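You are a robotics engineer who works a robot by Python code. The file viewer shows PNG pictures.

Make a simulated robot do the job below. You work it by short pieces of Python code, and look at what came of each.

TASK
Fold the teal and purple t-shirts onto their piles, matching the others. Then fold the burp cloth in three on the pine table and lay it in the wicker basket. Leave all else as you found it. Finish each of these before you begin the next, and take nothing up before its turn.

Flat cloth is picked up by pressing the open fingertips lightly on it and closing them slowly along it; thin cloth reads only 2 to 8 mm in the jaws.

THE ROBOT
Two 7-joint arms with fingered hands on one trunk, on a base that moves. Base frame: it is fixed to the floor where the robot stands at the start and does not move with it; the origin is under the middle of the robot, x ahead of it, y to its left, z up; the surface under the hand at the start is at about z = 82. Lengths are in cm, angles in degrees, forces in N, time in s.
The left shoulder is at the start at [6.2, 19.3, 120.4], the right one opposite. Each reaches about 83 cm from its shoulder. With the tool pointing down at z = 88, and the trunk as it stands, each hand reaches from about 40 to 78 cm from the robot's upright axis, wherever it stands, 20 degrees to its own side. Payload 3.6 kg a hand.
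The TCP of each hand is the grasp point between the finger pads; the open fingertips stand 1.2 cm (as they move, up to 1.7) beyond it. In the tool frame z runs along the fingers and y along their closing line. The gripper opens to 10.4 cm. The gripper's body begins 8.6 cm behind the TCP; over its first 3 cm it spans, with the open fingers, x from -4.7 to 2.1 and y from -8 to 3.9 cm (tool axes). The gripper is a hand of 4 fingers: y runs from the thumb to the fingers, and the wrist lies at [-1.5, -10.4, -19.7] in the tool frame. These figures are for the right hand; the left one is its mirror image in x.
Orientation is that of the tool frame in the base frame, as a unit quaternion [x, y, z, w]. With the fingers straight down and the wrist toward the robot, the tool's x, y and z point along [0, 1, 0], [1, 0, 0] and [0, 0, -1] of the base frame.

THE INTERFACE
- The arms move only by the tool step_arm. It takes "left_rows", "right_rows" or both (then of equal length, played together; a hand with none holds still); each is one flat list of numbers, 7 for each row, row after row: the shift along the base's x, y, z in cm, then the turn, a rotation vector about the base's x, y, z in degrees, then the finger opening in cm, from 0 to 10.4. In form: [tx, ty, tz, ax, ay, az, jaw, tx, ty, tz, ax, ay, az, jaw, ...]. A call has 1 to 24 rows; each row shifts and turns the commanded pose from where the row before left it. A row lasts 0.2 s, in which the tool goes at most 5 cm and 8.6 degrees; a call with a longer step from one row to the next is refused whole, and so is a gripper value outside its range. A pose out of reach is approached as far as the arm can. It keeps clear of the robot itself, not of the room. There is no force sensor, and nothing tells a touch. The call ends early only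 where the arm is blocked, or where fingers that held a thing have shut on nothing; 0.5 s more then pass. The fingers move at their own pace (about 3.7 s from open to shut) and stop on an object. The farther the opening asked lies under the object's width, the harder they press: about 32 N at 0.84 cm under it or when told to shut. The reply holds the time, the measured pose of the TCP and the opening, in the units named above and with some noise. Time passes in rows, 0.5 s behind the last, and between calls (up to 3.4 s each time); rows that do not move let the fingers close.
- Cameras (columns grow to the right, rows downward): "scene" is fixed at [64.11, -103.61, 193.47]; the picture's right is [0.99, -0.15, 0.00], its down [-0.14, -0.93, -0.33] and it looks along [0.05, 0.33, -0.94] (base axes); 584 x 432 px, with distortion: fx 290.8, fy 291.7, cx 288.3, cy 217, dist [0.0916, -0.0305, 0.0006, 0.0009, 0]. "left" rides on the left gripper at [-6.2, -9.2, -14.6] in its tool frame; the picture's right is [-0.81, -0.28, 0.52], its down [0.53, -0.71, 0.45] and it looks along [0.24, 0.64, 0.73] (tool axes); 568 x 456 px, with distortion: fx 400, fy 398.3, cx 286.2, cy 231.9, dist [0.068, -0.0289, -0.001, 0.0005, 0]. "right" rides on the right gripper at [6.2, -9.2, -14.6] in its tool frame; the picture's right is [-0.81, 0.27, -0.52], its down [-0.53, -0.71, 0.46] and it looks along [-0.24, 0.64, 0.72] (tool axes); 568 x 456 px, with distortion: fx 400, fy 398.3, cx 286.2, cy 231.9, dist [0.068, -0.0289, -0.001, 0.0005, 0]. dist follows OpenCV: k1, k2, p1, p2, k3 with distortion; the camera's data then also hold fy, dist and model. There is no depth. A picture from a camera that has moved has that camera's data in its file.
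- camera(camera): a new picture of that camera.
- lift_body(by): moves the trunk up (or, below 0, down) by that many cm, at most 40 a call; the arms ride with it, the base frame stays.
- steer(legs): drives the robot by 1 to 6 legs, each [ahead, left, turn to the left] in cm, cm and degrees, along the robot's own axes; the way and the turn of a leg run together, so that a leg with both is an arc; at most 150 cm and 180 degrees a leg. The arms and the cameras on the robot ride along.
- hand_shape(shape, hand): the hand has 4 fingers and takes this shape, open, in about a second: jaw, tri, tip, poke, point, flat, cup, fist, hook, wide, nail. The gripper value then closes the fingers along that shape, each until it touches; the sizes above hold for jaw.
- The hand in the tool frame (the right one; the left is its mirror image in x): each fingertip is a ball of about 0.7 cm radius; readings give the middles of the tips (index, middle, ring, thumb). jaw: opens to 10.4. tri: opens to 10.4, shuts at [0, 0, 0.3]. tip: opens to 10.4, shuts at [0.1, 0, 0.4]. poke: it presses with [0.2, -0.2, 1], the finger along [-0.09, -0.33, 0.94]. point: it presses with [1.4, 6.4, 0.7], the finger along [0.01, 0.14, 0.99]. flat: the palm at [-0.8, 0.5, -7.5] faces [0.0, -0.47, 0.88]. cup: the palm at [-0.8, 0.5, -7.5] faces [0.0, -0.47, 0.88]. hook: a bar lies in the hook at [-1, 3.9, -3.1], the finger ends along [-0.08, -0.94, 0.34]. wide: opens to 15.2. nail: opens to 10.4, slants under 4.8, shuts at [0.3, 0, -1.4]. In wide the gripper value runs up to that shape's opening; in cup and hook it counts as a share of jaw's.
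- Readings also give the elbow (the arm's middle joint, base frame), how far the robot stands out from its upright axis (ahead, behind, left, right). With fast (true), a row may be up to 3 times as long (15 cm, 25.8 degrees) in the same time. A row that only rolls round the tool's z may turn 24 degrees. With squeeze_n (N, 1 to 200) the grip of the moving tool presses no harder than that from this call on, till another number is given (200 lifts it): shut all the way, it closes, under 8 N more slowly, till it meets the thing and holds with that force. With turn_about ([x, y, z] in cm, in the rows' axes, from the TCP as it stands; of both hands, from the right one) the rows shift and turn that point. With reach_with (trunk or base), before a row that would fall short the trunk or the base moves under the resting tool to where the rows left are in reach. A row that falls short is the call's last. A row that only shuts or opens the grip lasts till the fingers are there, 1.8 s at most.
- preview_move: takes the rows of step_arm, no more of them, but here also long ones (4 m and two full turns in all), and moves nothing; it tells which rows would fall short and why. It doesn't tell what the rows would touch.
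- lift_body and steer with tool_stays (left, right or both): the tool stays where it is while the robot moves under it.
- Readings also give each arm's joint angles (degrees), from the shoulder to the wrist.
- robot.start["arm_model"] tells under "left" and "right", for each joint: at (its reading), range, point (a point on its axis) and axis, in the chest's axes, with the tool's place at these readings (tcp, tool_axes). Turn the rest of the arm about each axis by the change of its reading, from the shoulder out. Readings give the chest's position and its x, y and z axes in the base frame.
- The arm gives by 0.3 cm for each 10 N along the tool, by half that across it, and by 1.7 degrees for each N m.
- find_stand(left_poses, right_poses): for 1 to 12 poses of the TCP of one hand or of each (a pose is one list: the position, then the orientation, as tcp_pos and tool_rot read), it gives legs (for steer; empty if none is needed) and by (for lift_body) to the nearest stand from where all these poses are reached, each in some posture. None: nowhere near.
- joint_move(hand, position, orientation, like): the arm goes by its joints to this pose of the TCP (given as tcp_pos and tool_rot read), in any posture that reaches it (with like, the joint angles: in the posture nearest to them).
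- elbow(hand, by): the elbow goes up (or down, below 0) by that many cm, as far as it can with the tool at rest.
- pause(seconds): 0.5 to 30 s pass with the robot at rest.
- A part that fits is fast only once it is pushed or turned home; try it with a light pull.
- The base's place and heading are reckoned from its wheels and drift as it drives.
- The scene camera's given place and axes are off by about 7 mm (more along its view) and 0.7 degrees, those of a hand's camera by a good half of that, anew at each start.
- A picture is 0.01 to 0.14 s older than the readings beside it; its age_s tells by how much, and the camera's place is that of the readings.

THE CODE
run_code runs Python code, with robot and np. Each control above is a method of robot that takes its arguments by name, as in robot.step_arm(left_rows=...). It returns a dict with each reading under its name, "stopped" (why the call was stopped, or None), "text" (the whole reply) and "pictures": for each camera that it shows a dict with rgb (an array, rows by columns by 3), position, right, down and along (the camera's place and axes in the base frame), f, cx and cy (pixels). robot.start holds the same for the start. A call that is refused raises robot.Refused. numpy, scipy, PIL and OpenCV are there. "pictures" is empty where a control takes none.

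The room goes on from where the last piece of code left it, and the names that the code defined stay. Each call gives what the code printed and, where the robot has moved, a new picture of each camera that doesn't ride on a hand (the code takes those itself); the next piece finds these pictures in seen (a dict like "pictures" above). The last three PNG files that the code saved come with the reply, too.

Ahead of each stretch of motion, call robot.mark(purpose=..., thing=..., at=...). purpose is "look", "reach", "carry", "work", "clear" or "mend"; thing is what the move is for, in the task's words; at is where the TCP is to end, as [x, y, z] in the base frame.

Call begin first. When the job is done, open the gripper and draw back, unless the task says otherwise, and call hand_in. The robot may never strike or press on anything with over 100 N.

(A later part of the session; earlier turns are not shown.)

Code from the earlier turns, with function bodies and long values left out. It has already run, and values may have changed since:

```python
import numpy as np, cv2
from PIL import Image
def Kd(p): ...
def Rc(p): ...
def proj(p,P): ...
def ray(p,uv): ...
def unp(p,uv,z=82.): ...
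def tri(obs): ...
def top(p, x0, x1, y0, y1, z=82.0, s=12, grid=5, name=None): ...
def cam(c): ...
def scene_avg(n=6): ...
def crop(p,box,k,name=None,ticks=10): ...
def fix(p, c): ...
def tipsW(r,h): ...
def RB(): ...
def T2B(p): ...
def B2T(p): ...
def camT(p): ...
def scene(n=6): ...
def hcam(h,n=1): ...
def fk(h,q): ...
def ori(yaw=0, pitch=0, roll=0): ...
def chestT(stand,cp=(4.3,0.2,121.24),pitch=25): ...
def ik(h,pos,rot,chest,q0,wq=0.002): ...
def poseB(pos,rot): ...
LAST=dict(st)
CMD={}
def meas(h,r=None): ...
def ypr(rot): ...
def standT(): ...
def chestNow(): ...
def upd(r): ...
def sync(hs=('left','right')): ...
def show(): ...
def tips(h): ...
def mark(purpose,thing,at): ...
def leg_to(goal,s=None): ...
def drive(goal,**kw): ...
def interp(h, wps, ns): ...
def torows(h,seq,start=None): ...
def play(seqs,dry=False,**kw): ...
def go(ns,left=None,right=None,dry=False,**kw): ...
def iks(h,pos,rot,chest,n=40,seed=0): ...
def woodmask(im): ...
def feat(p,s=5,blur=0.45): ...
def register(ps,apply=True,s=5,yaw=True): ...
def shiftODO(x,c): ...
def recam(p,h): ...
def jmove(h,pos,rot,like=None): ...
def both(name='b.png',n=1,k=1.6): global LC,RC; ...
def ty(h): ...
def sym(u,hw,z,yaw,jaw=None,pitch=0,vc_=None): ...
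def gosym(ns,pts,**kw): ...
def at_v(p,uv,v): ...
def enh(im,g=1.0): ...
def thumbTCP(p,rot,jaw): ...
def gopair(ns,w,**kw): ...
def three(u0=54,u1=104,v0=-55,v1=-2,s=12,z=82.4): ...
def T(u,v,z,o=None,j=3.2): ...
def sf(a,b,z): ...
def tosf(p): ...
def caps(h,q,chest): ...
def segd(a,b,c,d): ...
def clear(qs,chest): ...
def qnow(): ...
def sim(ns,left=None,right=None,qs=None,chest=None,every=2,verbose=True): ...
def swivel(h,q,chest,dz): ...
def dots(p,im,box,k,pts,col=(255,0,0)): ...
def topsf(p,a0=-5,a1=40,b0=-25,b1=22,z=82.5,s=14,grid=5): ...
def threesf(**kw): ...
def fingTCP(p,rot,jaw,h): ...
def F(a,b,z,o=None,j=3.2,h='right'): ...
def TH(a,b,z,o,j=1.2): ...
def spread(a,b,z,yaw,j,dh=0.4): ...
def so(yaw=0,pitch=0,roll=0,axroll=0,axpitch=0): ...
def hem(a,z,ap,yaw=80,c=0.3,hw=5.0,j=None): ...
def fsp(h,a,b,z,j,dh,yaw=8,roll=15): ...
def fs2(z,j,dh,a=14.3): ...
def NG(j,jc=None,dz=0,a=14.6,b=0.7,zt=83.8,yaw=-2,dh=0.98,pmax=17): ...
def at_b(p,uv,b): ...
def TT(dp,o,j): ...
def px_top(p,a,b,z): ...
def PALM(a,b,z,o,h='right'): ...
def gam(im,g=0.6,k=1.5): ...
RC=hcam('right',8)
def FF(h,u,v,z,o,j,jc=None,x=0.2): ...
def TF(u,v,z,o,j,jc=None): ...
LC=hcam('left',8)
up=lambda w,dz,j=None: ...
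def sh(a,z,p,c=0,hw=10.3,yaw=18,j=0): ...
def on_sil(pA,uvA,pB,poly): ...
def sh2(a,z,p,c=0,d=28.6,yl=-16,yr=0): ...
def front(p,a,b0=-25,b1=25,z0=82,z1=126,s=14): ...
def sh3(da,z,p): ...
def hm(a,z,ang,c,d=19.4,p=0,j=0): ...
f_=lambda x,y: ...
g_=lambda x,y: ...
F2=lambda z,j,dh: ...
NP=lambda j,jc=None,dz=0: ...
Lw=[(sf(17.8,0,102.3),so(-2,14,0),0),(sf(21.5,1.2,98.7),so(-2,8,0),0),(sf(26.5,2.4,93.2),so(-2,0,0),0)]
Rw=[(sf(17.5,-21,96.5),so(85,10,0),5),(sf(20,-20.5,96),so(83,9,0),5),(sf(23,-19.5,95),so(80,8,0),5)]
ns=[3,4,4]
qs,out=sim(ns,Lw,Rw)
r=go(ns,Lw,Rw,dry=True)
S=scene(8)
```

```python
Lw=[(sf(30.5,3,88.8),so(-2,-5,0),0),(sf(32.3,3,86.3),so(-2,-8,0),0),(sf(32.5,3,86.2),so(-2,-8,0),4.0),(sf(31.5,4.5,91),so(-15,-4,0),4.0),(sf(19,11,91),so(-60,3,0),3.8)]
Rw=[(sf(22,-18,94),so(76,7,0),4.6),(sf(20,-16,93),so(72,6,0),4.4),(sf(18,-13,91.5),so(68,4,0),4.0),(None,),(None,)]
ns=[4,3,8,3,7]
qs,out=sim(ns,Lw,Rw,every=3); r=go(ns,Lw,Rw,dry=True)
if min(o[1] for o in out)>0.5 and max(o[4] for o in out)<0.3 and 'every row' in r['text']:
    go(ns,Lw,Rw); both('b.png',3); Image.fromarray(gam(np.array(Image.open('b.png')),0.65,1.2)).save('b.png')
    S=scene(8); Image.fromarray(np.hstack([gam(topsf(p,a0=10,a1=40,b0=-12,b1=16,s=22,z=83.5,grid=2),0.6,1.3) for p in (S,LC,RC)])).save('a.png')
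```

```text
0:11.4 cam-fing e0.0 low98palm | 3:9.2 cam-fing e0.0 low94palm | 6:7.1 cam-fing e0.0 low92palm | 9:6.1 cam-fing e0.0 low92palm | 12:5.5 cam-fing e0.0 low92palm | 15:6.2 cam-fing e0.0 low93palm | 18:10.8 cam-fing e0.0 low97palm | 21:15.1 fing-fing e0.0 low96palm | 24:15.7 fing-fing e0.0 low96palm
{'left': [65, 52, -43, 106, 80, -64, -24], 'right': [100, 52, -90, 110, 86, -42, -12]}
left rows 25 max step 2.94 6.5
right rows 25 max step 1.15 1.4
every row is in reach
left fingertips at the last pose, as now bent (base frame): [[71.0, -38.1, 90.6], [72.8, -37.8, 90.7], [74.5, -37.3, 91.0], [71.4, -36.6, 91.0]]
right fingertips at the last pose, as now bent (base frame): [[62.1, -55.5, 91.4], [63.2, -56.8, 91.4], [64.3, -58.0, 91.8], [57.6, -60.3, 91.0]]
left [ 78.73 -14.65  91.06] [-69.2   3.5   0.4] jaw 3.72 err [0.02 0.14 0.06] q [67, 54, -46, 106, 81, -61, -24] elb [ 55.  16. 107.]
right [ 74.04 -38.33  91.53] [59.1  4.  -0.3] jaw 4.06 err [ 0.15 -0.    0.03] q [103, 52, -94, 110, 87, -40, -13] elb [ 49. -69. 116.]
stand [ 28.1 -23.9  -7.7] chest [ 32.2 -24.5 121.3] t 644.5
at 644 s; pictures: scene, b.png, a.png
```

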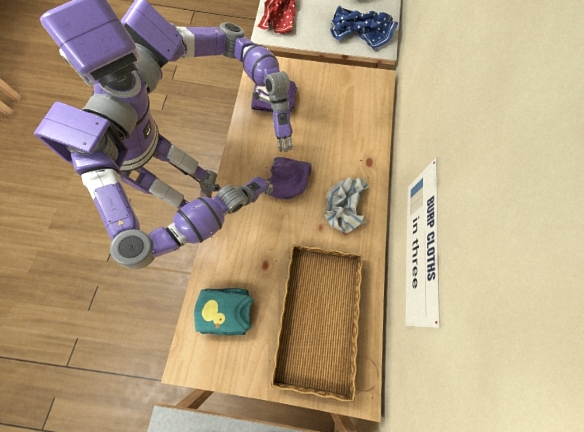

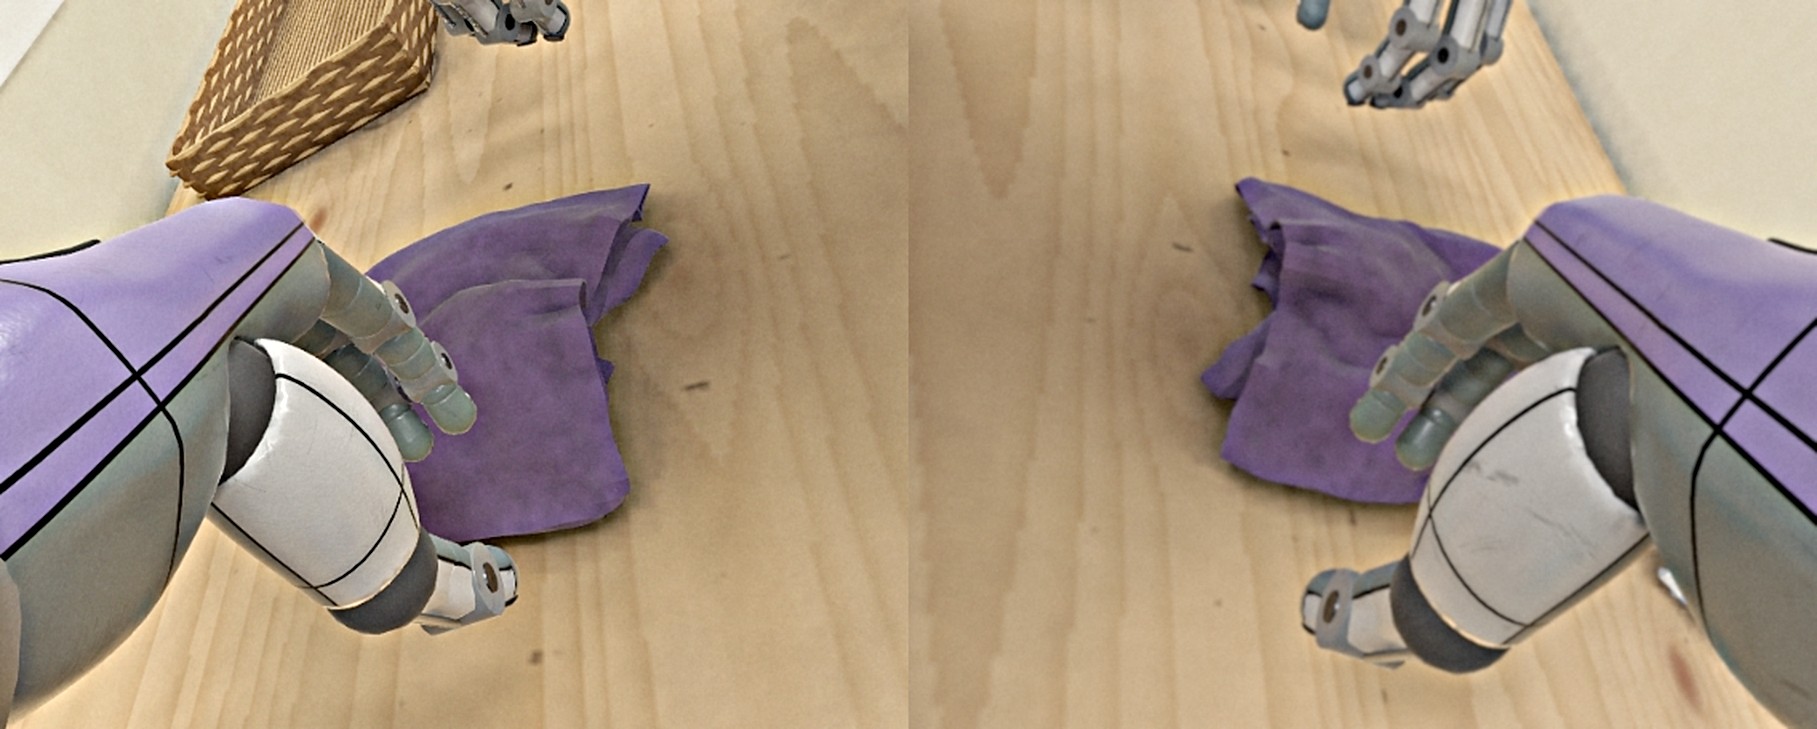

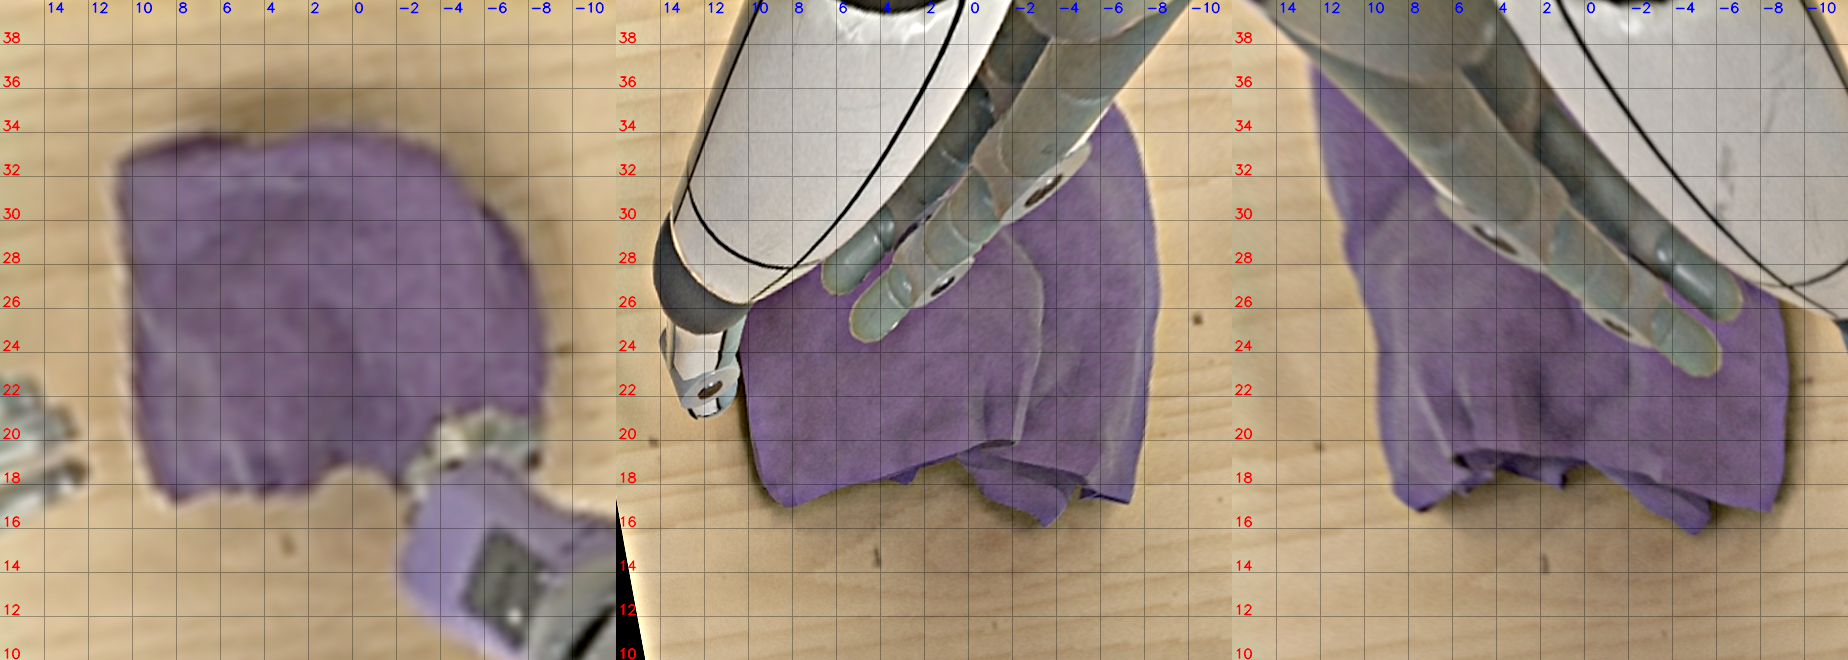

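```python
sync()
pl=(sf(19.0,7.9,83.35),so(-76,3),3.7); pr=(sf(18.8,-7.2,83.35),so(76,3),3.7)
Lw=[up(pl,4.5),up(pl,2.6)]; Rw=[up(pr,4.5),up(pr,2.6)]
ns=[5,2]
qs,out=sim(ns+[3],Lw+[pl],Rw+[pr],every=2); r=go(ns+[3],Lw+[pl],Rw+[pr],dry=True)
if max(o_[4] for o_ in out)<0.1 and min(o_[1] for o_ in out)>0.5 and 'every row' in r['text']:
    mark('reach','purple t-shirt',pl[0])
    go(ns,Lw,Rw); both('b.png',3); S=scene(6); Image.fromarray(np.hstack([gam(topsf(p,a0=12,a1=32,b0=-13,b1=14,s=22,z=83,grid=2),0.6,1.3) for p in (S,LC,RC)])).save('a.png')
    Image.fromarray(gam(np.array(Image.open('b.png')),0.65,1.2)).save('b.png')
    for h_ in CMD: print([np.r_[tosf(t),round(t[2],1)] for t in tips(h_)])
```

```text
1:10.1 fing-fing e0.0 low95palm | 3:6.6 fing-fing e0.0 low94palm | 5:6.0 fing-fing e0.0 low92palm | 7:6.0 fing-fing e0.0 low90palm | 9:6.0 fing-fing e0.0 low89palm
{'left': [65, 44, -51, 92, 85, -63, -48], 'right': [95, 38, -96, 95, 88, -36, -24]}
left rows 10 max step 1.15 3.2
right rows 10 max step 1.98 1.6
every row is in reach
left fingertips at the last pose, as now bent (base frame): [[69.0, -42.3, 83.0], [70.7, -42.6, 83.0], [72.3, -43.1, 83.4], [70.7, -37.2, 82.8]]
right fingertips at the last pose, as now bent (base frame): [[64.6, -50.8, 83.1], [65.9, -51.8, 83.1], [67.1, -52.9, 83.5], [61.4, -55.3, 82.9]]
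left [ 78.2  -17.96  85.85] [-85.3   3.   -0.2] jaw 3.72 err [-0.02 -0.11 -0.1 ] q [67, 45, -50, 95, 86, -65, -46] elb [ 57.  12. 104.]
right [ 75.59 -32.7   85.88] [66.4  2.9  0.4] jaw 3.71 err [-0.01  0.02 -0.07] q [97, 39, -94, 98, 88, -39, -21] elb [ 54. -64. 112.]
stand [ 28.1 -23.9  -7.7] chest [ 32.3 -24.5 121.3] t 646.2
[array([19.1,  5.1, 85.6]), array([20.6,  5.6, 85.6]), array([22.3,  6. , 86. ]), array([18.4, 10.5, 85.4])]
[array([18.9, -4.6, 85.6]), array([20.4, -5. , 85.5]), array([22.1, -5.2, 86.1]), array([18.1, -9.7, 85.4])]
at 646 s; pictures: scene, a.png, b.png
```

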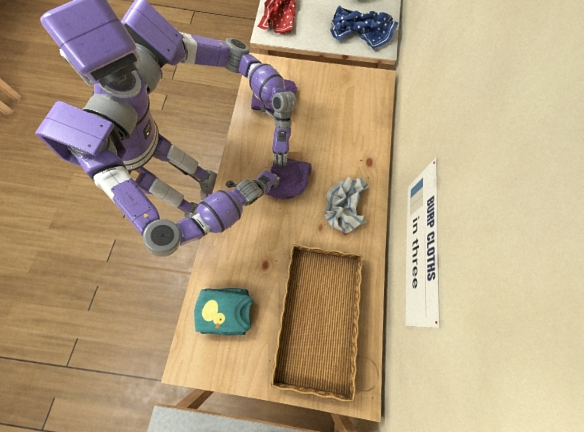

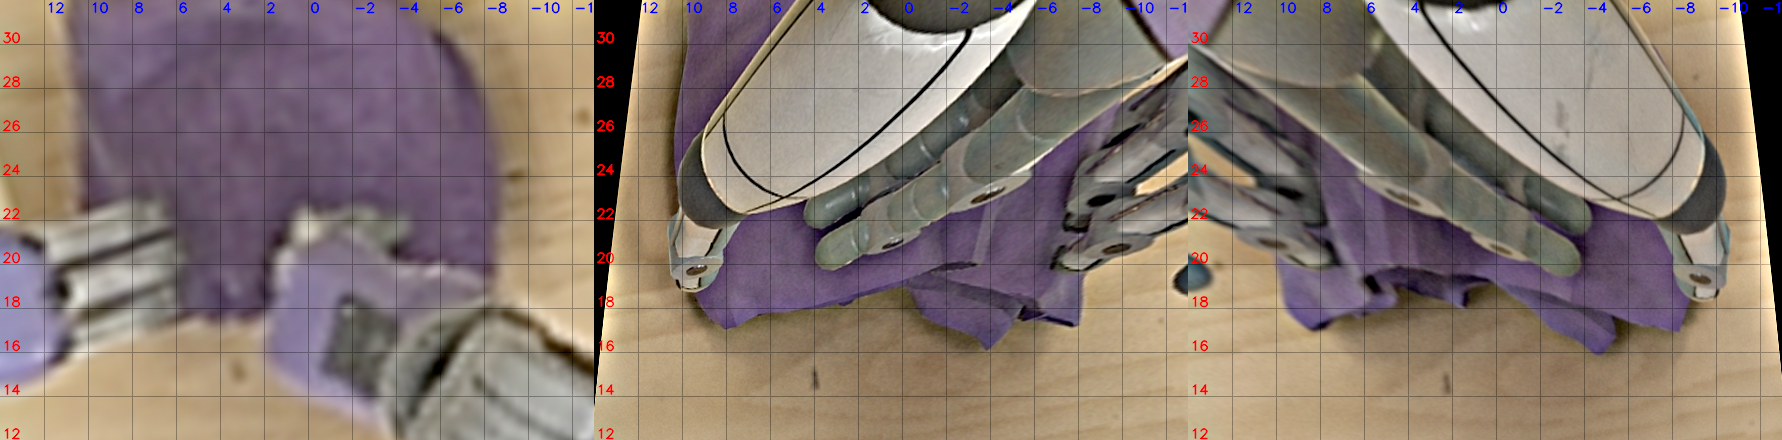

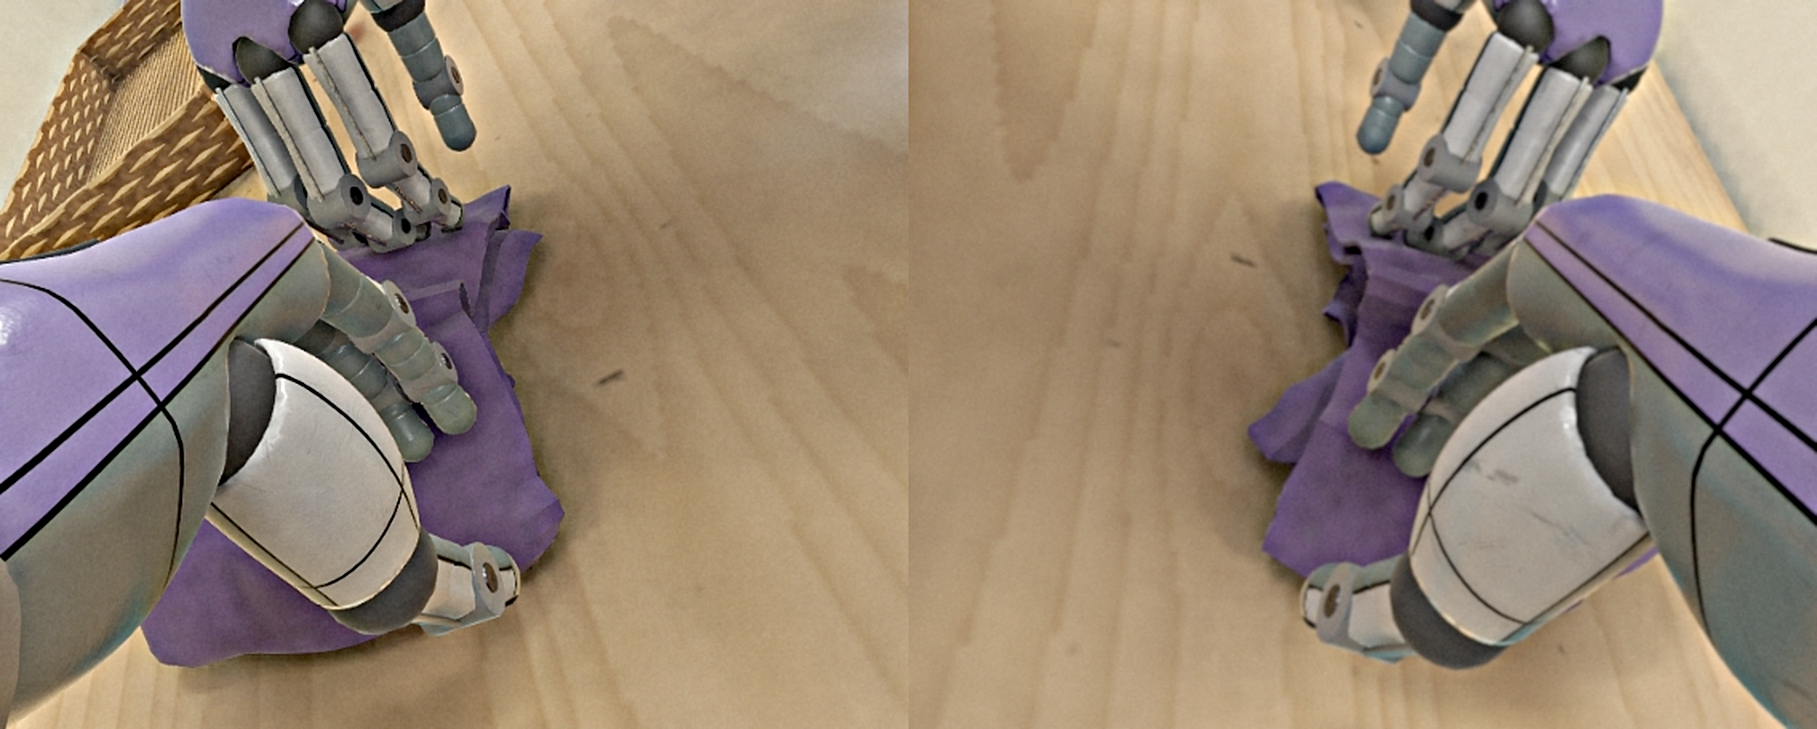

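```python
pl=(sf(19.5,7.9,83.4),so(-78,4),3.7); pr=(sf(19.3,-7.2,83.4),so(78,4),3.7)
go([4,10,3],left=[pl,(sf(19.5,7.3,83.35),None,0),(None,)],right=[pr,(sf(19.3,-6.6,83.35),None,0),(None,)],squeeze_n=22)
print(LAST['left_fingertips'],LAST['right_fingertips'])
def hm2(a,z,c=0.35,hw=6.8,ap=0,yaw=78,ang=0):
    t=np.radians(ang); e=np.array([-np.sin(t),np.cos(t)])*hw
    return (sf(a+e[0],c+e[1],z),so(-yaw+ang,4,0,0,ap),0),(sf(a-e[0],c-e[1],z),so(yaw+ang,4,0,0,ap),0)
w=[hm2(19.8,87),hm2(21.5,94)]
mark('work','purple t-shirt',sf(37,7,84))
gopair([4,4],w); both('b.png',3); Image.fromarray(gam(np.array(Image.open('b.png')),0.6,1.2)).save('b.png'); print(LAST['left_fingertips'],LAST['right_fingertips'])
S=scene(6); Image.fromarray(gam(crop(S,(235,125,325,215),9),0.6,1.2)).save('c.png')
```

```text
left [ 78.57 -18.66  83.64] [-87.2   3.9  -0.5] jaw 0.42 err [-0.04 -0.14  0.29] q [66, 42, -50, 90, 87, -64, -51] elb [ 57.  11. 103.]
right [ 76.1  -32.19  83.39] [68.3  3.8  0.3] jaw 0.25 err [-0.09  0.03  0.04] q [95, 37, -95, 93, 91, -36, -28] elb [ 54. -63. 111.]
stand [ 28.1 -23.9  -7.7] chest [ 32.2 -24.5 121.3] t 651.8
[[-0.09, 0.93, 0.42], [1.2, 0.7, 0.22], [2.68, 0.37, 0.08], [0.22, -0.46, 0.12]] [[0.11, 0.97, 0.44], [-1.23, 0.6, 0.31], [-2.83, 0.4, -0.03], [-0.15, -0.29, 0.08]]
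left [ 80.56 -19.09  93.95] [-87.1   3.5  -0.6] jaw 0.38 err [-0.   -0.1  -0.05] q [78, 42, -48, 93, 91, -74, -42] elb [ 60.  11. 107.]
right [ 78.36 -32.39  93.98] [68.3  3.7  0.2] jaw 0.23 err [-0.02  0.02 -0.02] q [105, 38, -90, 96, 98, -47, -25] elb [ 55. -64. 116.]
stand [ 28.1 -23.9  -7.7] chest [ 32.3 -24.5 121.3] t 654.1
[[-0.09, 0.93, 0.42], [1.2, 0.7, 0.22], [2.68, 0.37, 0.08], [0.08, -0.4, 0.06]] [[0.21, 0.95, 0.43], [-1.23, 0.6, 0.31], [-2.8, 0.23, -0.06], [-0.15, -0.29, 0.08]]
at 654 s; pictures: scene, b.png, c.png
```

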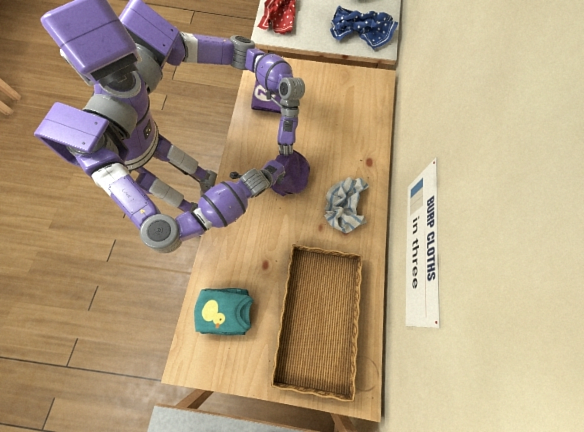

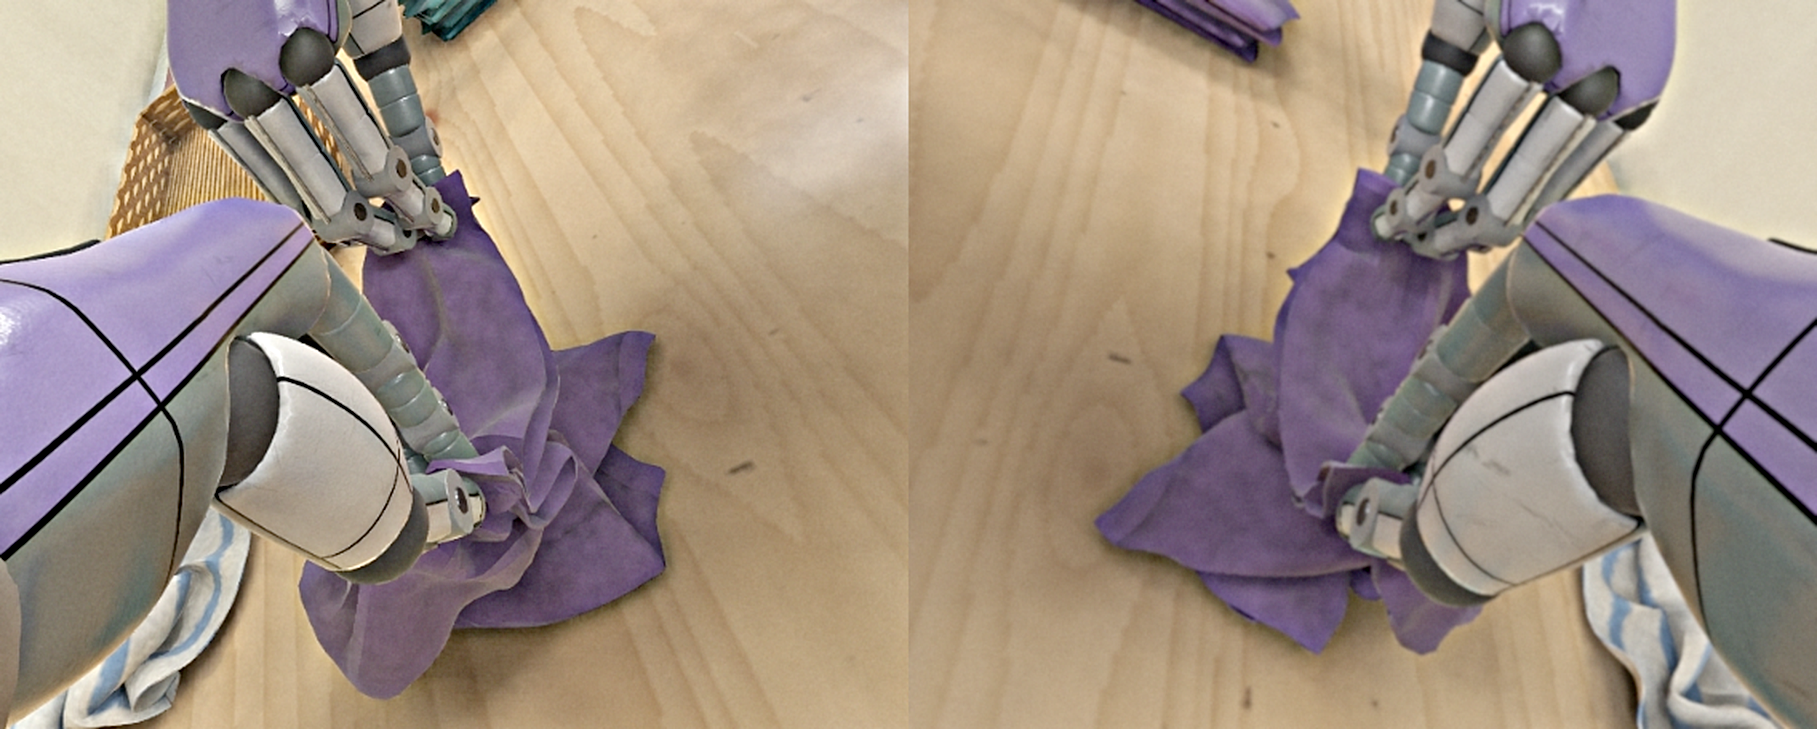

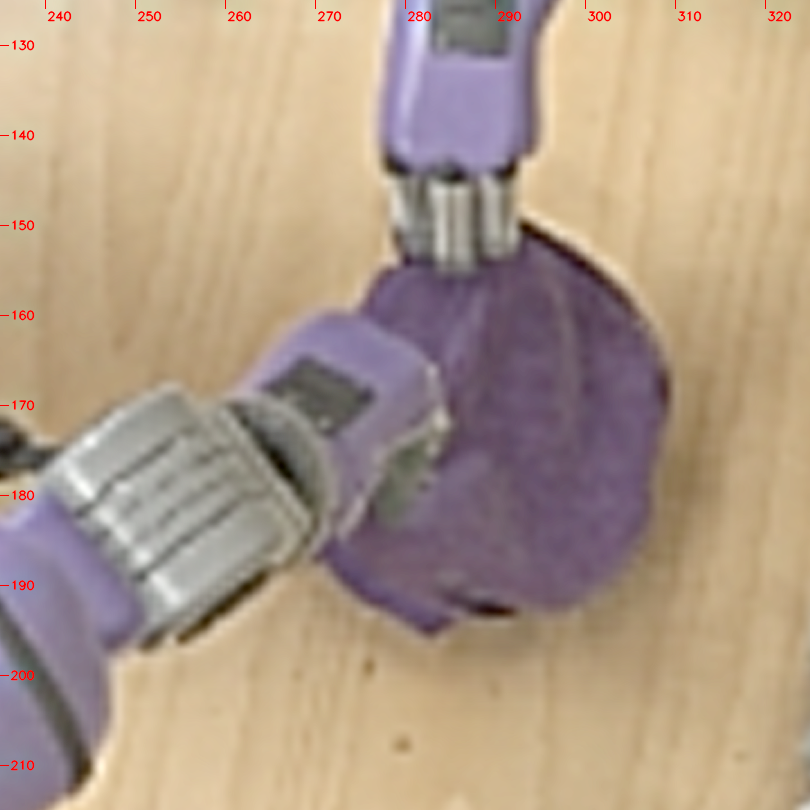

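```python
w=[hm2(22,104,hw=6.7),hm2(20,114,hw=6.7),hm2(17,120,hw=6.7)]
ns=[5,5,4]
qs,out=sim(ns,[x[0] for x in w],[x[1] for x in w],every=3); r=gopair(ns,w,dry=True)
if max(o_[4] for o_ in out)<0.3 and min(o_[1] for o_ in out)>1 and 'every row' in r['text']:
    gopair(ns,w); print(LAST['left_fingertips'],LAST['right_fingertips'])
```

```text
1:4.5 fing-fing e0.0 low103upper | 4:4.4 fing-fing e0.0 low106upper | 7:4.4 fing-fing e0.0 low109upper | 10:4.4 fing-fing e0.0 low111upper | 13:4.4 fing-fing e0.0 low114upper
{'left': [107, 41, -41, 96, 106, -96, -20], 'right': [131, 38, -77, 98, 115, -70, -12]}
left rows 14 max step 2.12 0.0
right rows 14 max step 2.12 0.0
every row is in reach
left fingertips at the last pose, as now bent (base frame): [[67.7, -40.7, 119.6], [69.0, -40.7, 119.8], [70.5, -40.8, 119.8], [68.2, -39.4, 119.8]]
right fingertips at the last pose, as now bent (base frame): [[62.5, -50.7, 119.7], [63.3, -51.9, 119.7], [64.4, -53.2, 120.0], [61.9, -51.9, 119.9]]
left [ 76.14 -18.4  119.96] [-87.1   3.5  -0.6] jaw 0.38 err [ 0.03 -0.03 -0.04] q [107, 41, -41, 96, 106, -96, -20] elb [ 64.  10. 119.]
right [ 73.94 -31.56 119.95] [68.3  3.7  0.2] jaw 0.23 err [-0.02  0.04 -0.05] q [131, 38, -77, 98, 114, -70, -11] elb [ 54. -64. 128.]
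stand [ 28.1 -23.9  -7.7] chest [ 32.3 -24.5 121.2] t 657.6
[[-0.09, 0.93, 0.42], [1.2, 0.7, 0.22], [2.68, 0.37, 0.08], [0.15, -0.45, 0.12]] [[0.21, 0.95, 0.43], [-1.23, 0.6, 0.31], [-2.8, 0.23, -0.06], [-0.15, -0.29, 0.08]]
at 658 s; pictures: scene
```

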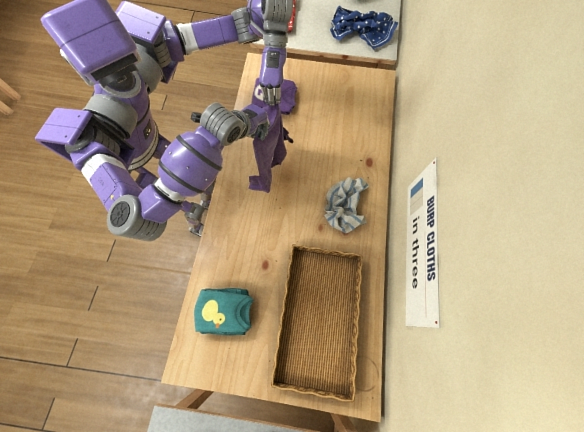

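```python
both('b.png',4); Image.fromarray(gam(np.array(Image.open('b.png')),0.6,1.2)).save('b.png')
S=scene(8); Image.fromarray(gam(crop(S,(215,95,315,215),8),0.6,1.2)).save('c.png')
```

```text
at 660 s; pictures: b.png, c.png
```

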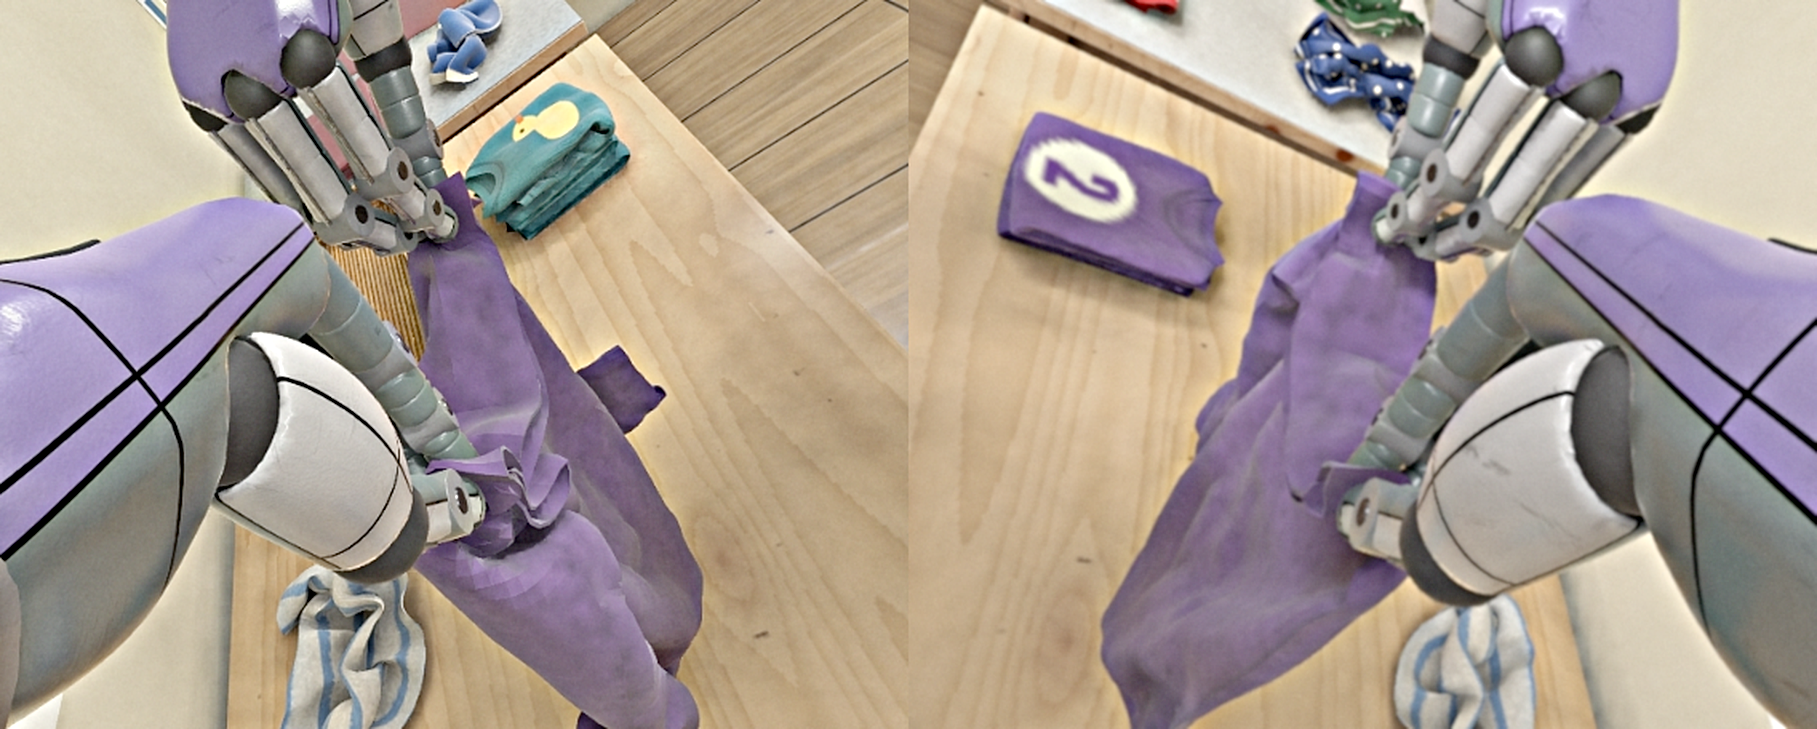

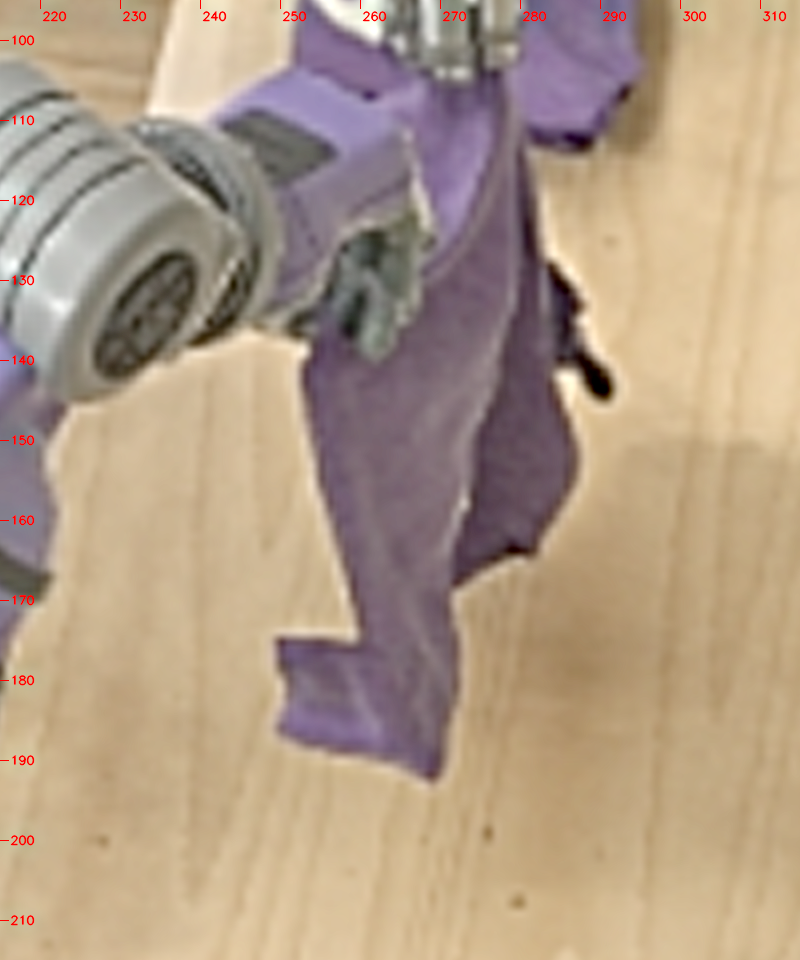

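```python
show(); both('b.png',4); S=scene(8)
g_=lambda x,y:np.array([x,y])/1.6; f_=lambda x,y:np.array([x-909,y])/1.6
for n_,obs in (('R cuff top',[(LC,g_(615,347)),(S,np.array([249.5,175.]))]),('R cuff low',[(LC,g_(665,393)),(S,np.array([249.5,187.]))]),('R cuff x',[(LC,g_(627,432)),(S,np.array([269.5,192.]))]),
  ('L tip',[(LC,g_(582,720)),(S,np.array([290.5,145.]))]),('bulge',[(LC,g_(702,590)),(RC,f_(1105,640))]),('Lsh',[(LC,g_(695,715)),(RC,f_(1200,430))])):
    X,e=tri(obs); print(n_,tosf(X),round(X[2],1),e)
for pt in ((249.5,175),(249.5,187),(269.5,192),(281,164),(287,153),(290.5,145),(284,130)): print(pt,[tosf(unp(S,[pt],z)[0]).tolist() for z in (84,90,96)])
Image.fromarray(np.hstack([gam(front(p,14,z1=124,z0=80,b0=-22,b1=22,s=16),0.6) for p in (LC,RC)])).save('a.png')
```

```text
left [ 76.14 -18.4  119.96] [-87.1   3.5  -0.6] jaw 0.38 err [ 0.03 -0.03 -0.04] q [107, 41, -41, 96, 106, -96, -20] elb [ 64.  10. 119.]
right [ 73.94 -31.56 119.95] [68.3  3.7  0.2] jaw 0.23 err [-0.02  0.04 -0.05] q [131, 38, -77, 98, 114, -70, -11] elb [ 54. -64. 128.]
stand [ 28.1 -23.9  -7.7] chest [ 32.3 -24.5 121.2] t 657.6
R cuff top [ 15.3 -10.6] 101.2 [array([ 0.6, -0.5]), array([0.2, 0. ])]
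R cuff low [ 14.5 -11.6] 92.7 [array([-0.,  0.]), array([-0., -0.])]
R cuff x [ 20.2 -10.6] 89.8 [array([-10.9,   8.8]), array([-4.5,  0.2])]
L tip [24.2  8.8] 95.7 [array([-0.7,  0.8]), array([-0.2,  0.1])]
bulge [18.4 -1.4] 80.1 [array([ 0.2, -0. ]), array([0.2, 0. ])]
Lsh [17.8  9.3] 94.9 [array([ 3.1, -0.4]), array([2.3, 0.5])]
(249.5, 175) [[10.2, -2.9], [12.0, -5.6], [13.7, -8.3]]
(249.5, 187) [[12.1, -8.1], [13.7, -10.5], [15.4, -12.9]]
(269.5, 192) [[20.7, -7.6], [21.8, -10.0], [23.0, -12.5]]
(281, 164) [[21.1, 6.1], [22.2, 2.9], [23.4, -0.3]]
(287, 153) [[21.9, 11.9], [23.0, 8.4], [24.1, 4.9]]
(290.5, 145) [[22.1, 16.1], [23.2, 12.4], [24.3, 8.7]]
(284, 130) [[17.1, 22.4], [18.4, 18.3], [19.8, 14.3]]
at 660 s; pictures: b.png, a.png
```

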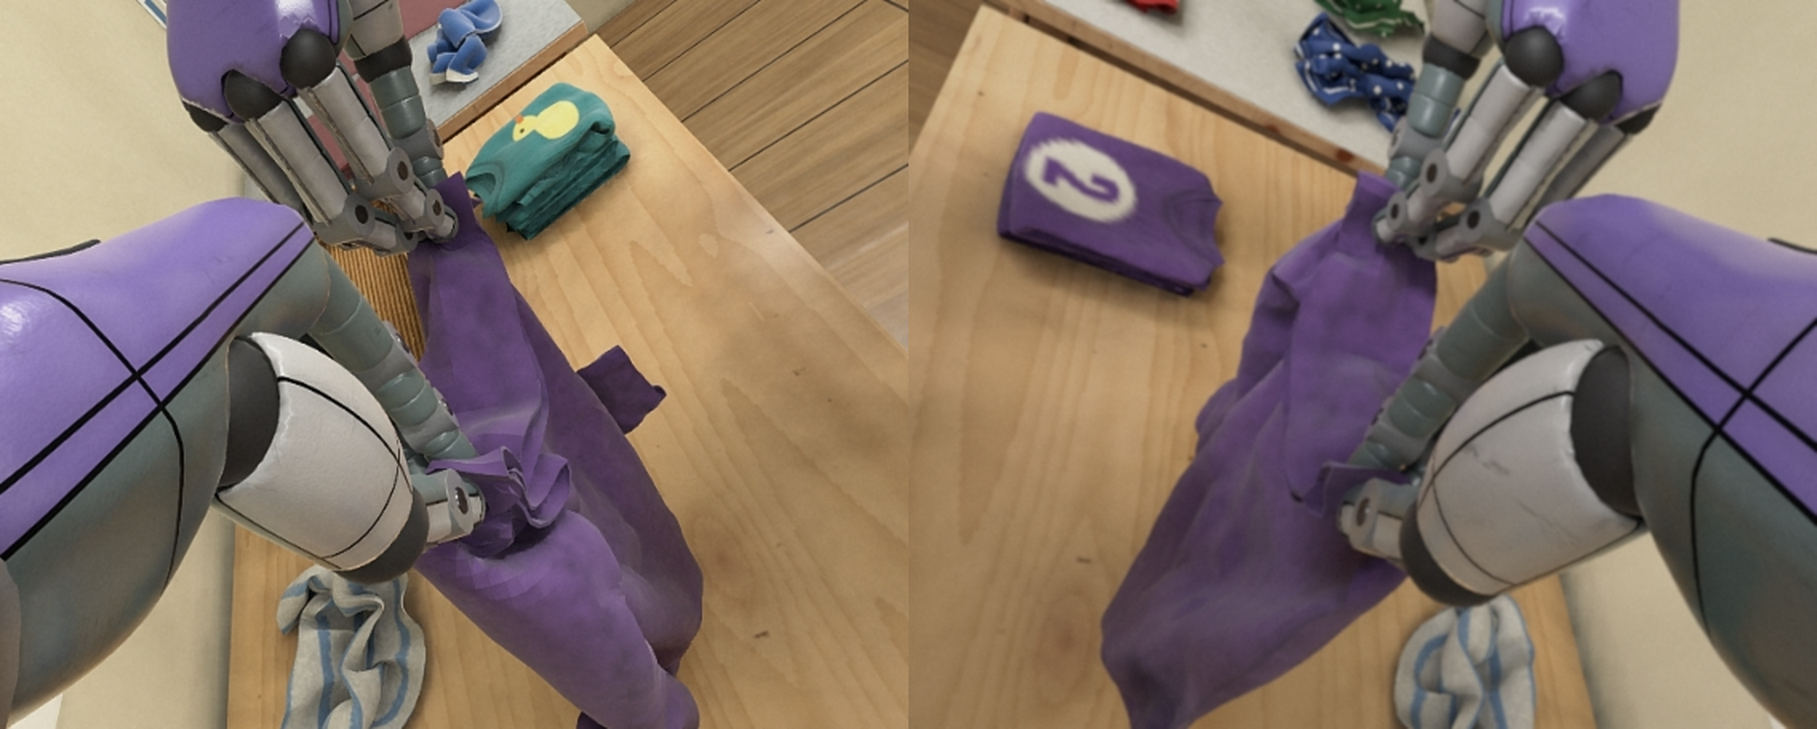

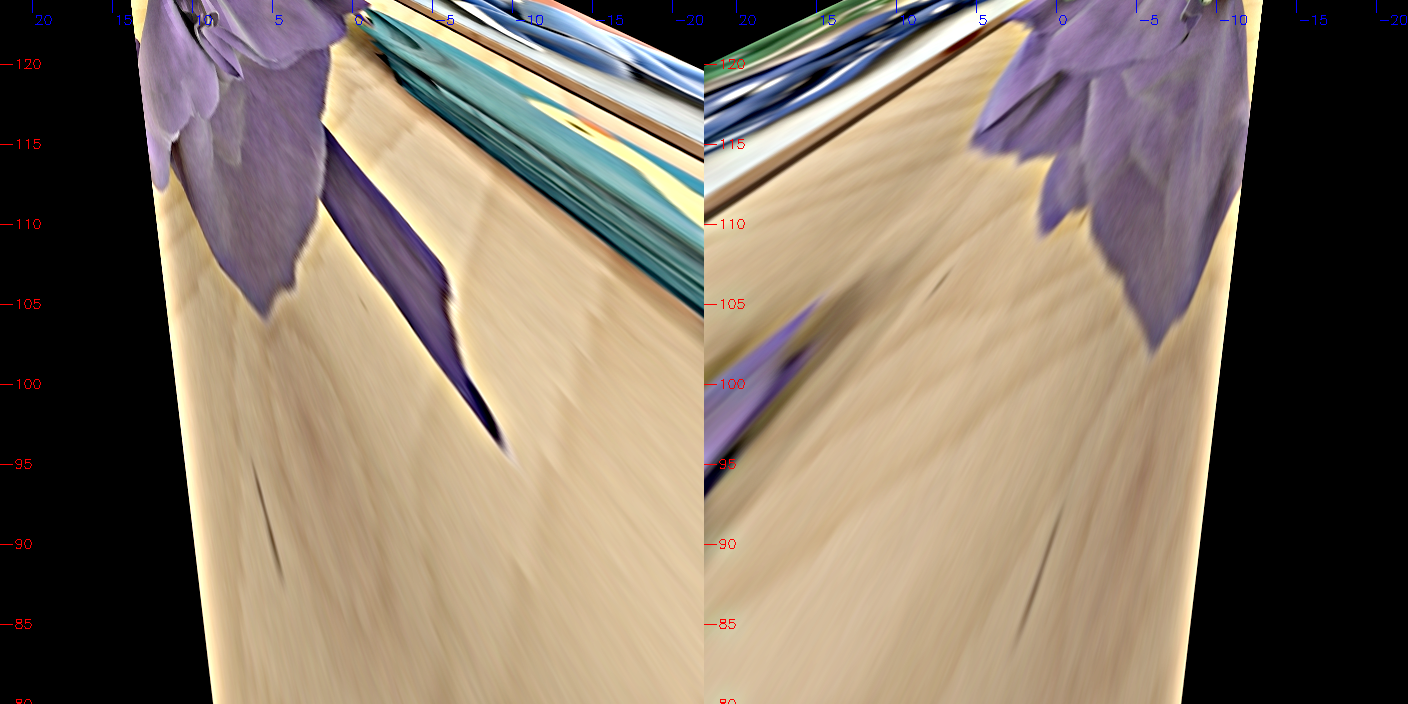

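```python
import inspect, linecache
S=scene(6)
Image.fromarray(S['rgb']).resize((1168,864),Image.LANCZOS).save('s.png')
both('b.png',2)
show()
```

```text
left [ 76.14 -18.4  119.96] [-87.1   3.5  -0.6] jaw 0.38 err [ 0.03 -0.03 -0.04] q [107, 41, -41, 96, 106, -96, -20] elb [ 64.  10. 119.]
right [ 73.94 -31.56 119.95] [68.3  3.7  0.2] jaw 0.23 err [-0.02  0.04 -0.05] q [131, 38, -77, 98, 114, -70, -11] elb [ 54. -64. 128.]
stand [ 28.1 -23.9  -7.7] chest [ 32.3 -24.5 121.2] t 657.6
at 660 s; pictures: s.png, b.png
```

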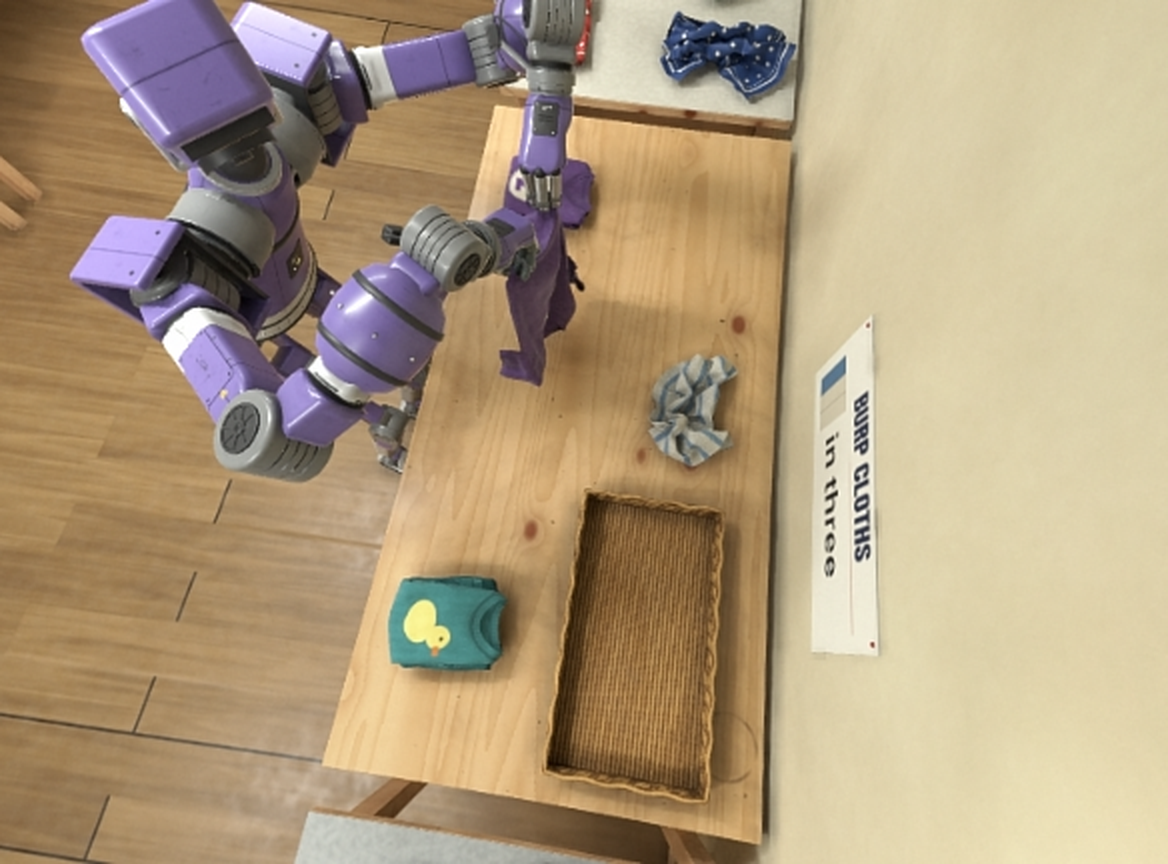

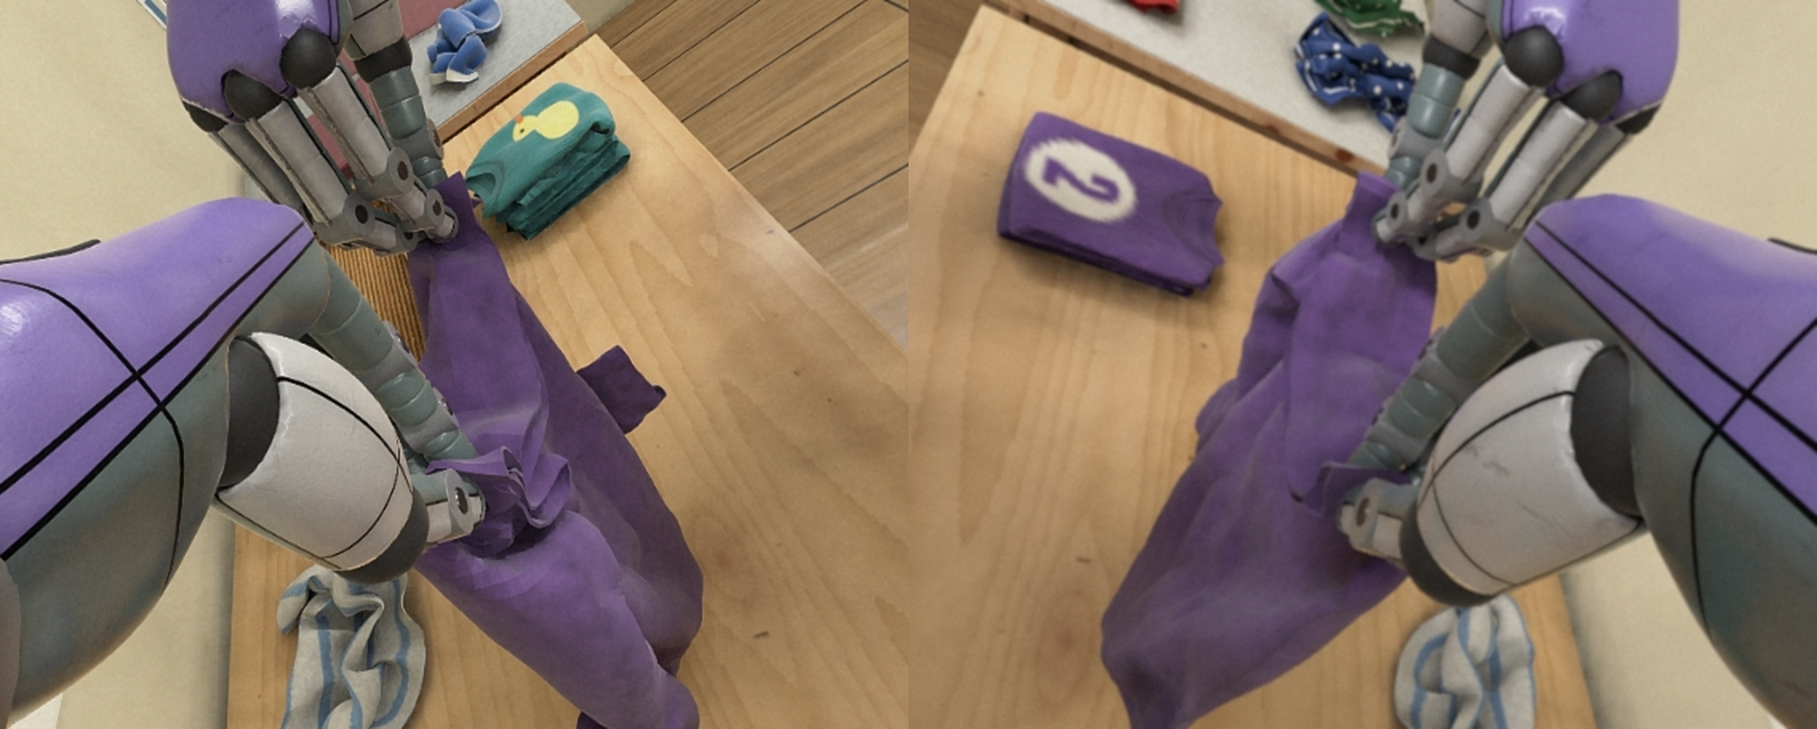

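```python
w=[hm2(9,120.6,hw=6.7,ang=12),hm2(2,120.2,hw=6.7,ang=25),hm2(3.5,117.6,hw=6.7,ang=25),hm2(8,114.5,hw=6.7,ang=20),hm2(14.2,109.7,hw=6.7,ang=12),hm2(21.5,103,hw=6.7,ang=5),hm2(28.5,95,hw=6.7),hm2(33.8,88,hw=6.7),hm2(35.8,83.8,hw=6.7)]
ns=[4,4,2,3,4,4,4,4,3]
qs,out=sim(ns,left=[x[0] for x in w],right=[x[1] for x in w],every=2)
Image.fromarray(gam(crop(S,(225,60,315,210),7),0.7,1.2)).save('c.png')
```

```text
1:4.4 fing-fing e0.0 low114upper | 3:4.4 fing-fing e0.0 low114upper | 5:4.4 fing-fing e0.0 low115upper | 7:4.4 fing-fing e0.0 low115upper | 9:4.4 fing-fing e0.0 low115upper | 11:4.4 fing-fing e0.0 low113upper | 13:4.4 fing-fing e0.0 low111upper | 15:4.4 fing-fing e0.0 low110upper | 17:4.4 fing-fing e0.0 low108upper | 19:4.4 fing-fing e0.0 low107upper | 21:4.4 fing-fing e0.0 low105upper | 23:4.4 fing-fing e0.0 low102palm | 25:4.4 fing-fing e0.0 low98palm | 27:4.4 fing-fing e0.0 low95palm | 29:4.4 fing-fing e0.0 low92palm | 31:4.4 fing-fing e0.9 low89palm
{'left': [95, 8, -51, 11, 94, -71, -91], 'right': [97, 0, -76, 11, 114, -62, -81]}
at 660 s; pictures: c.png
```

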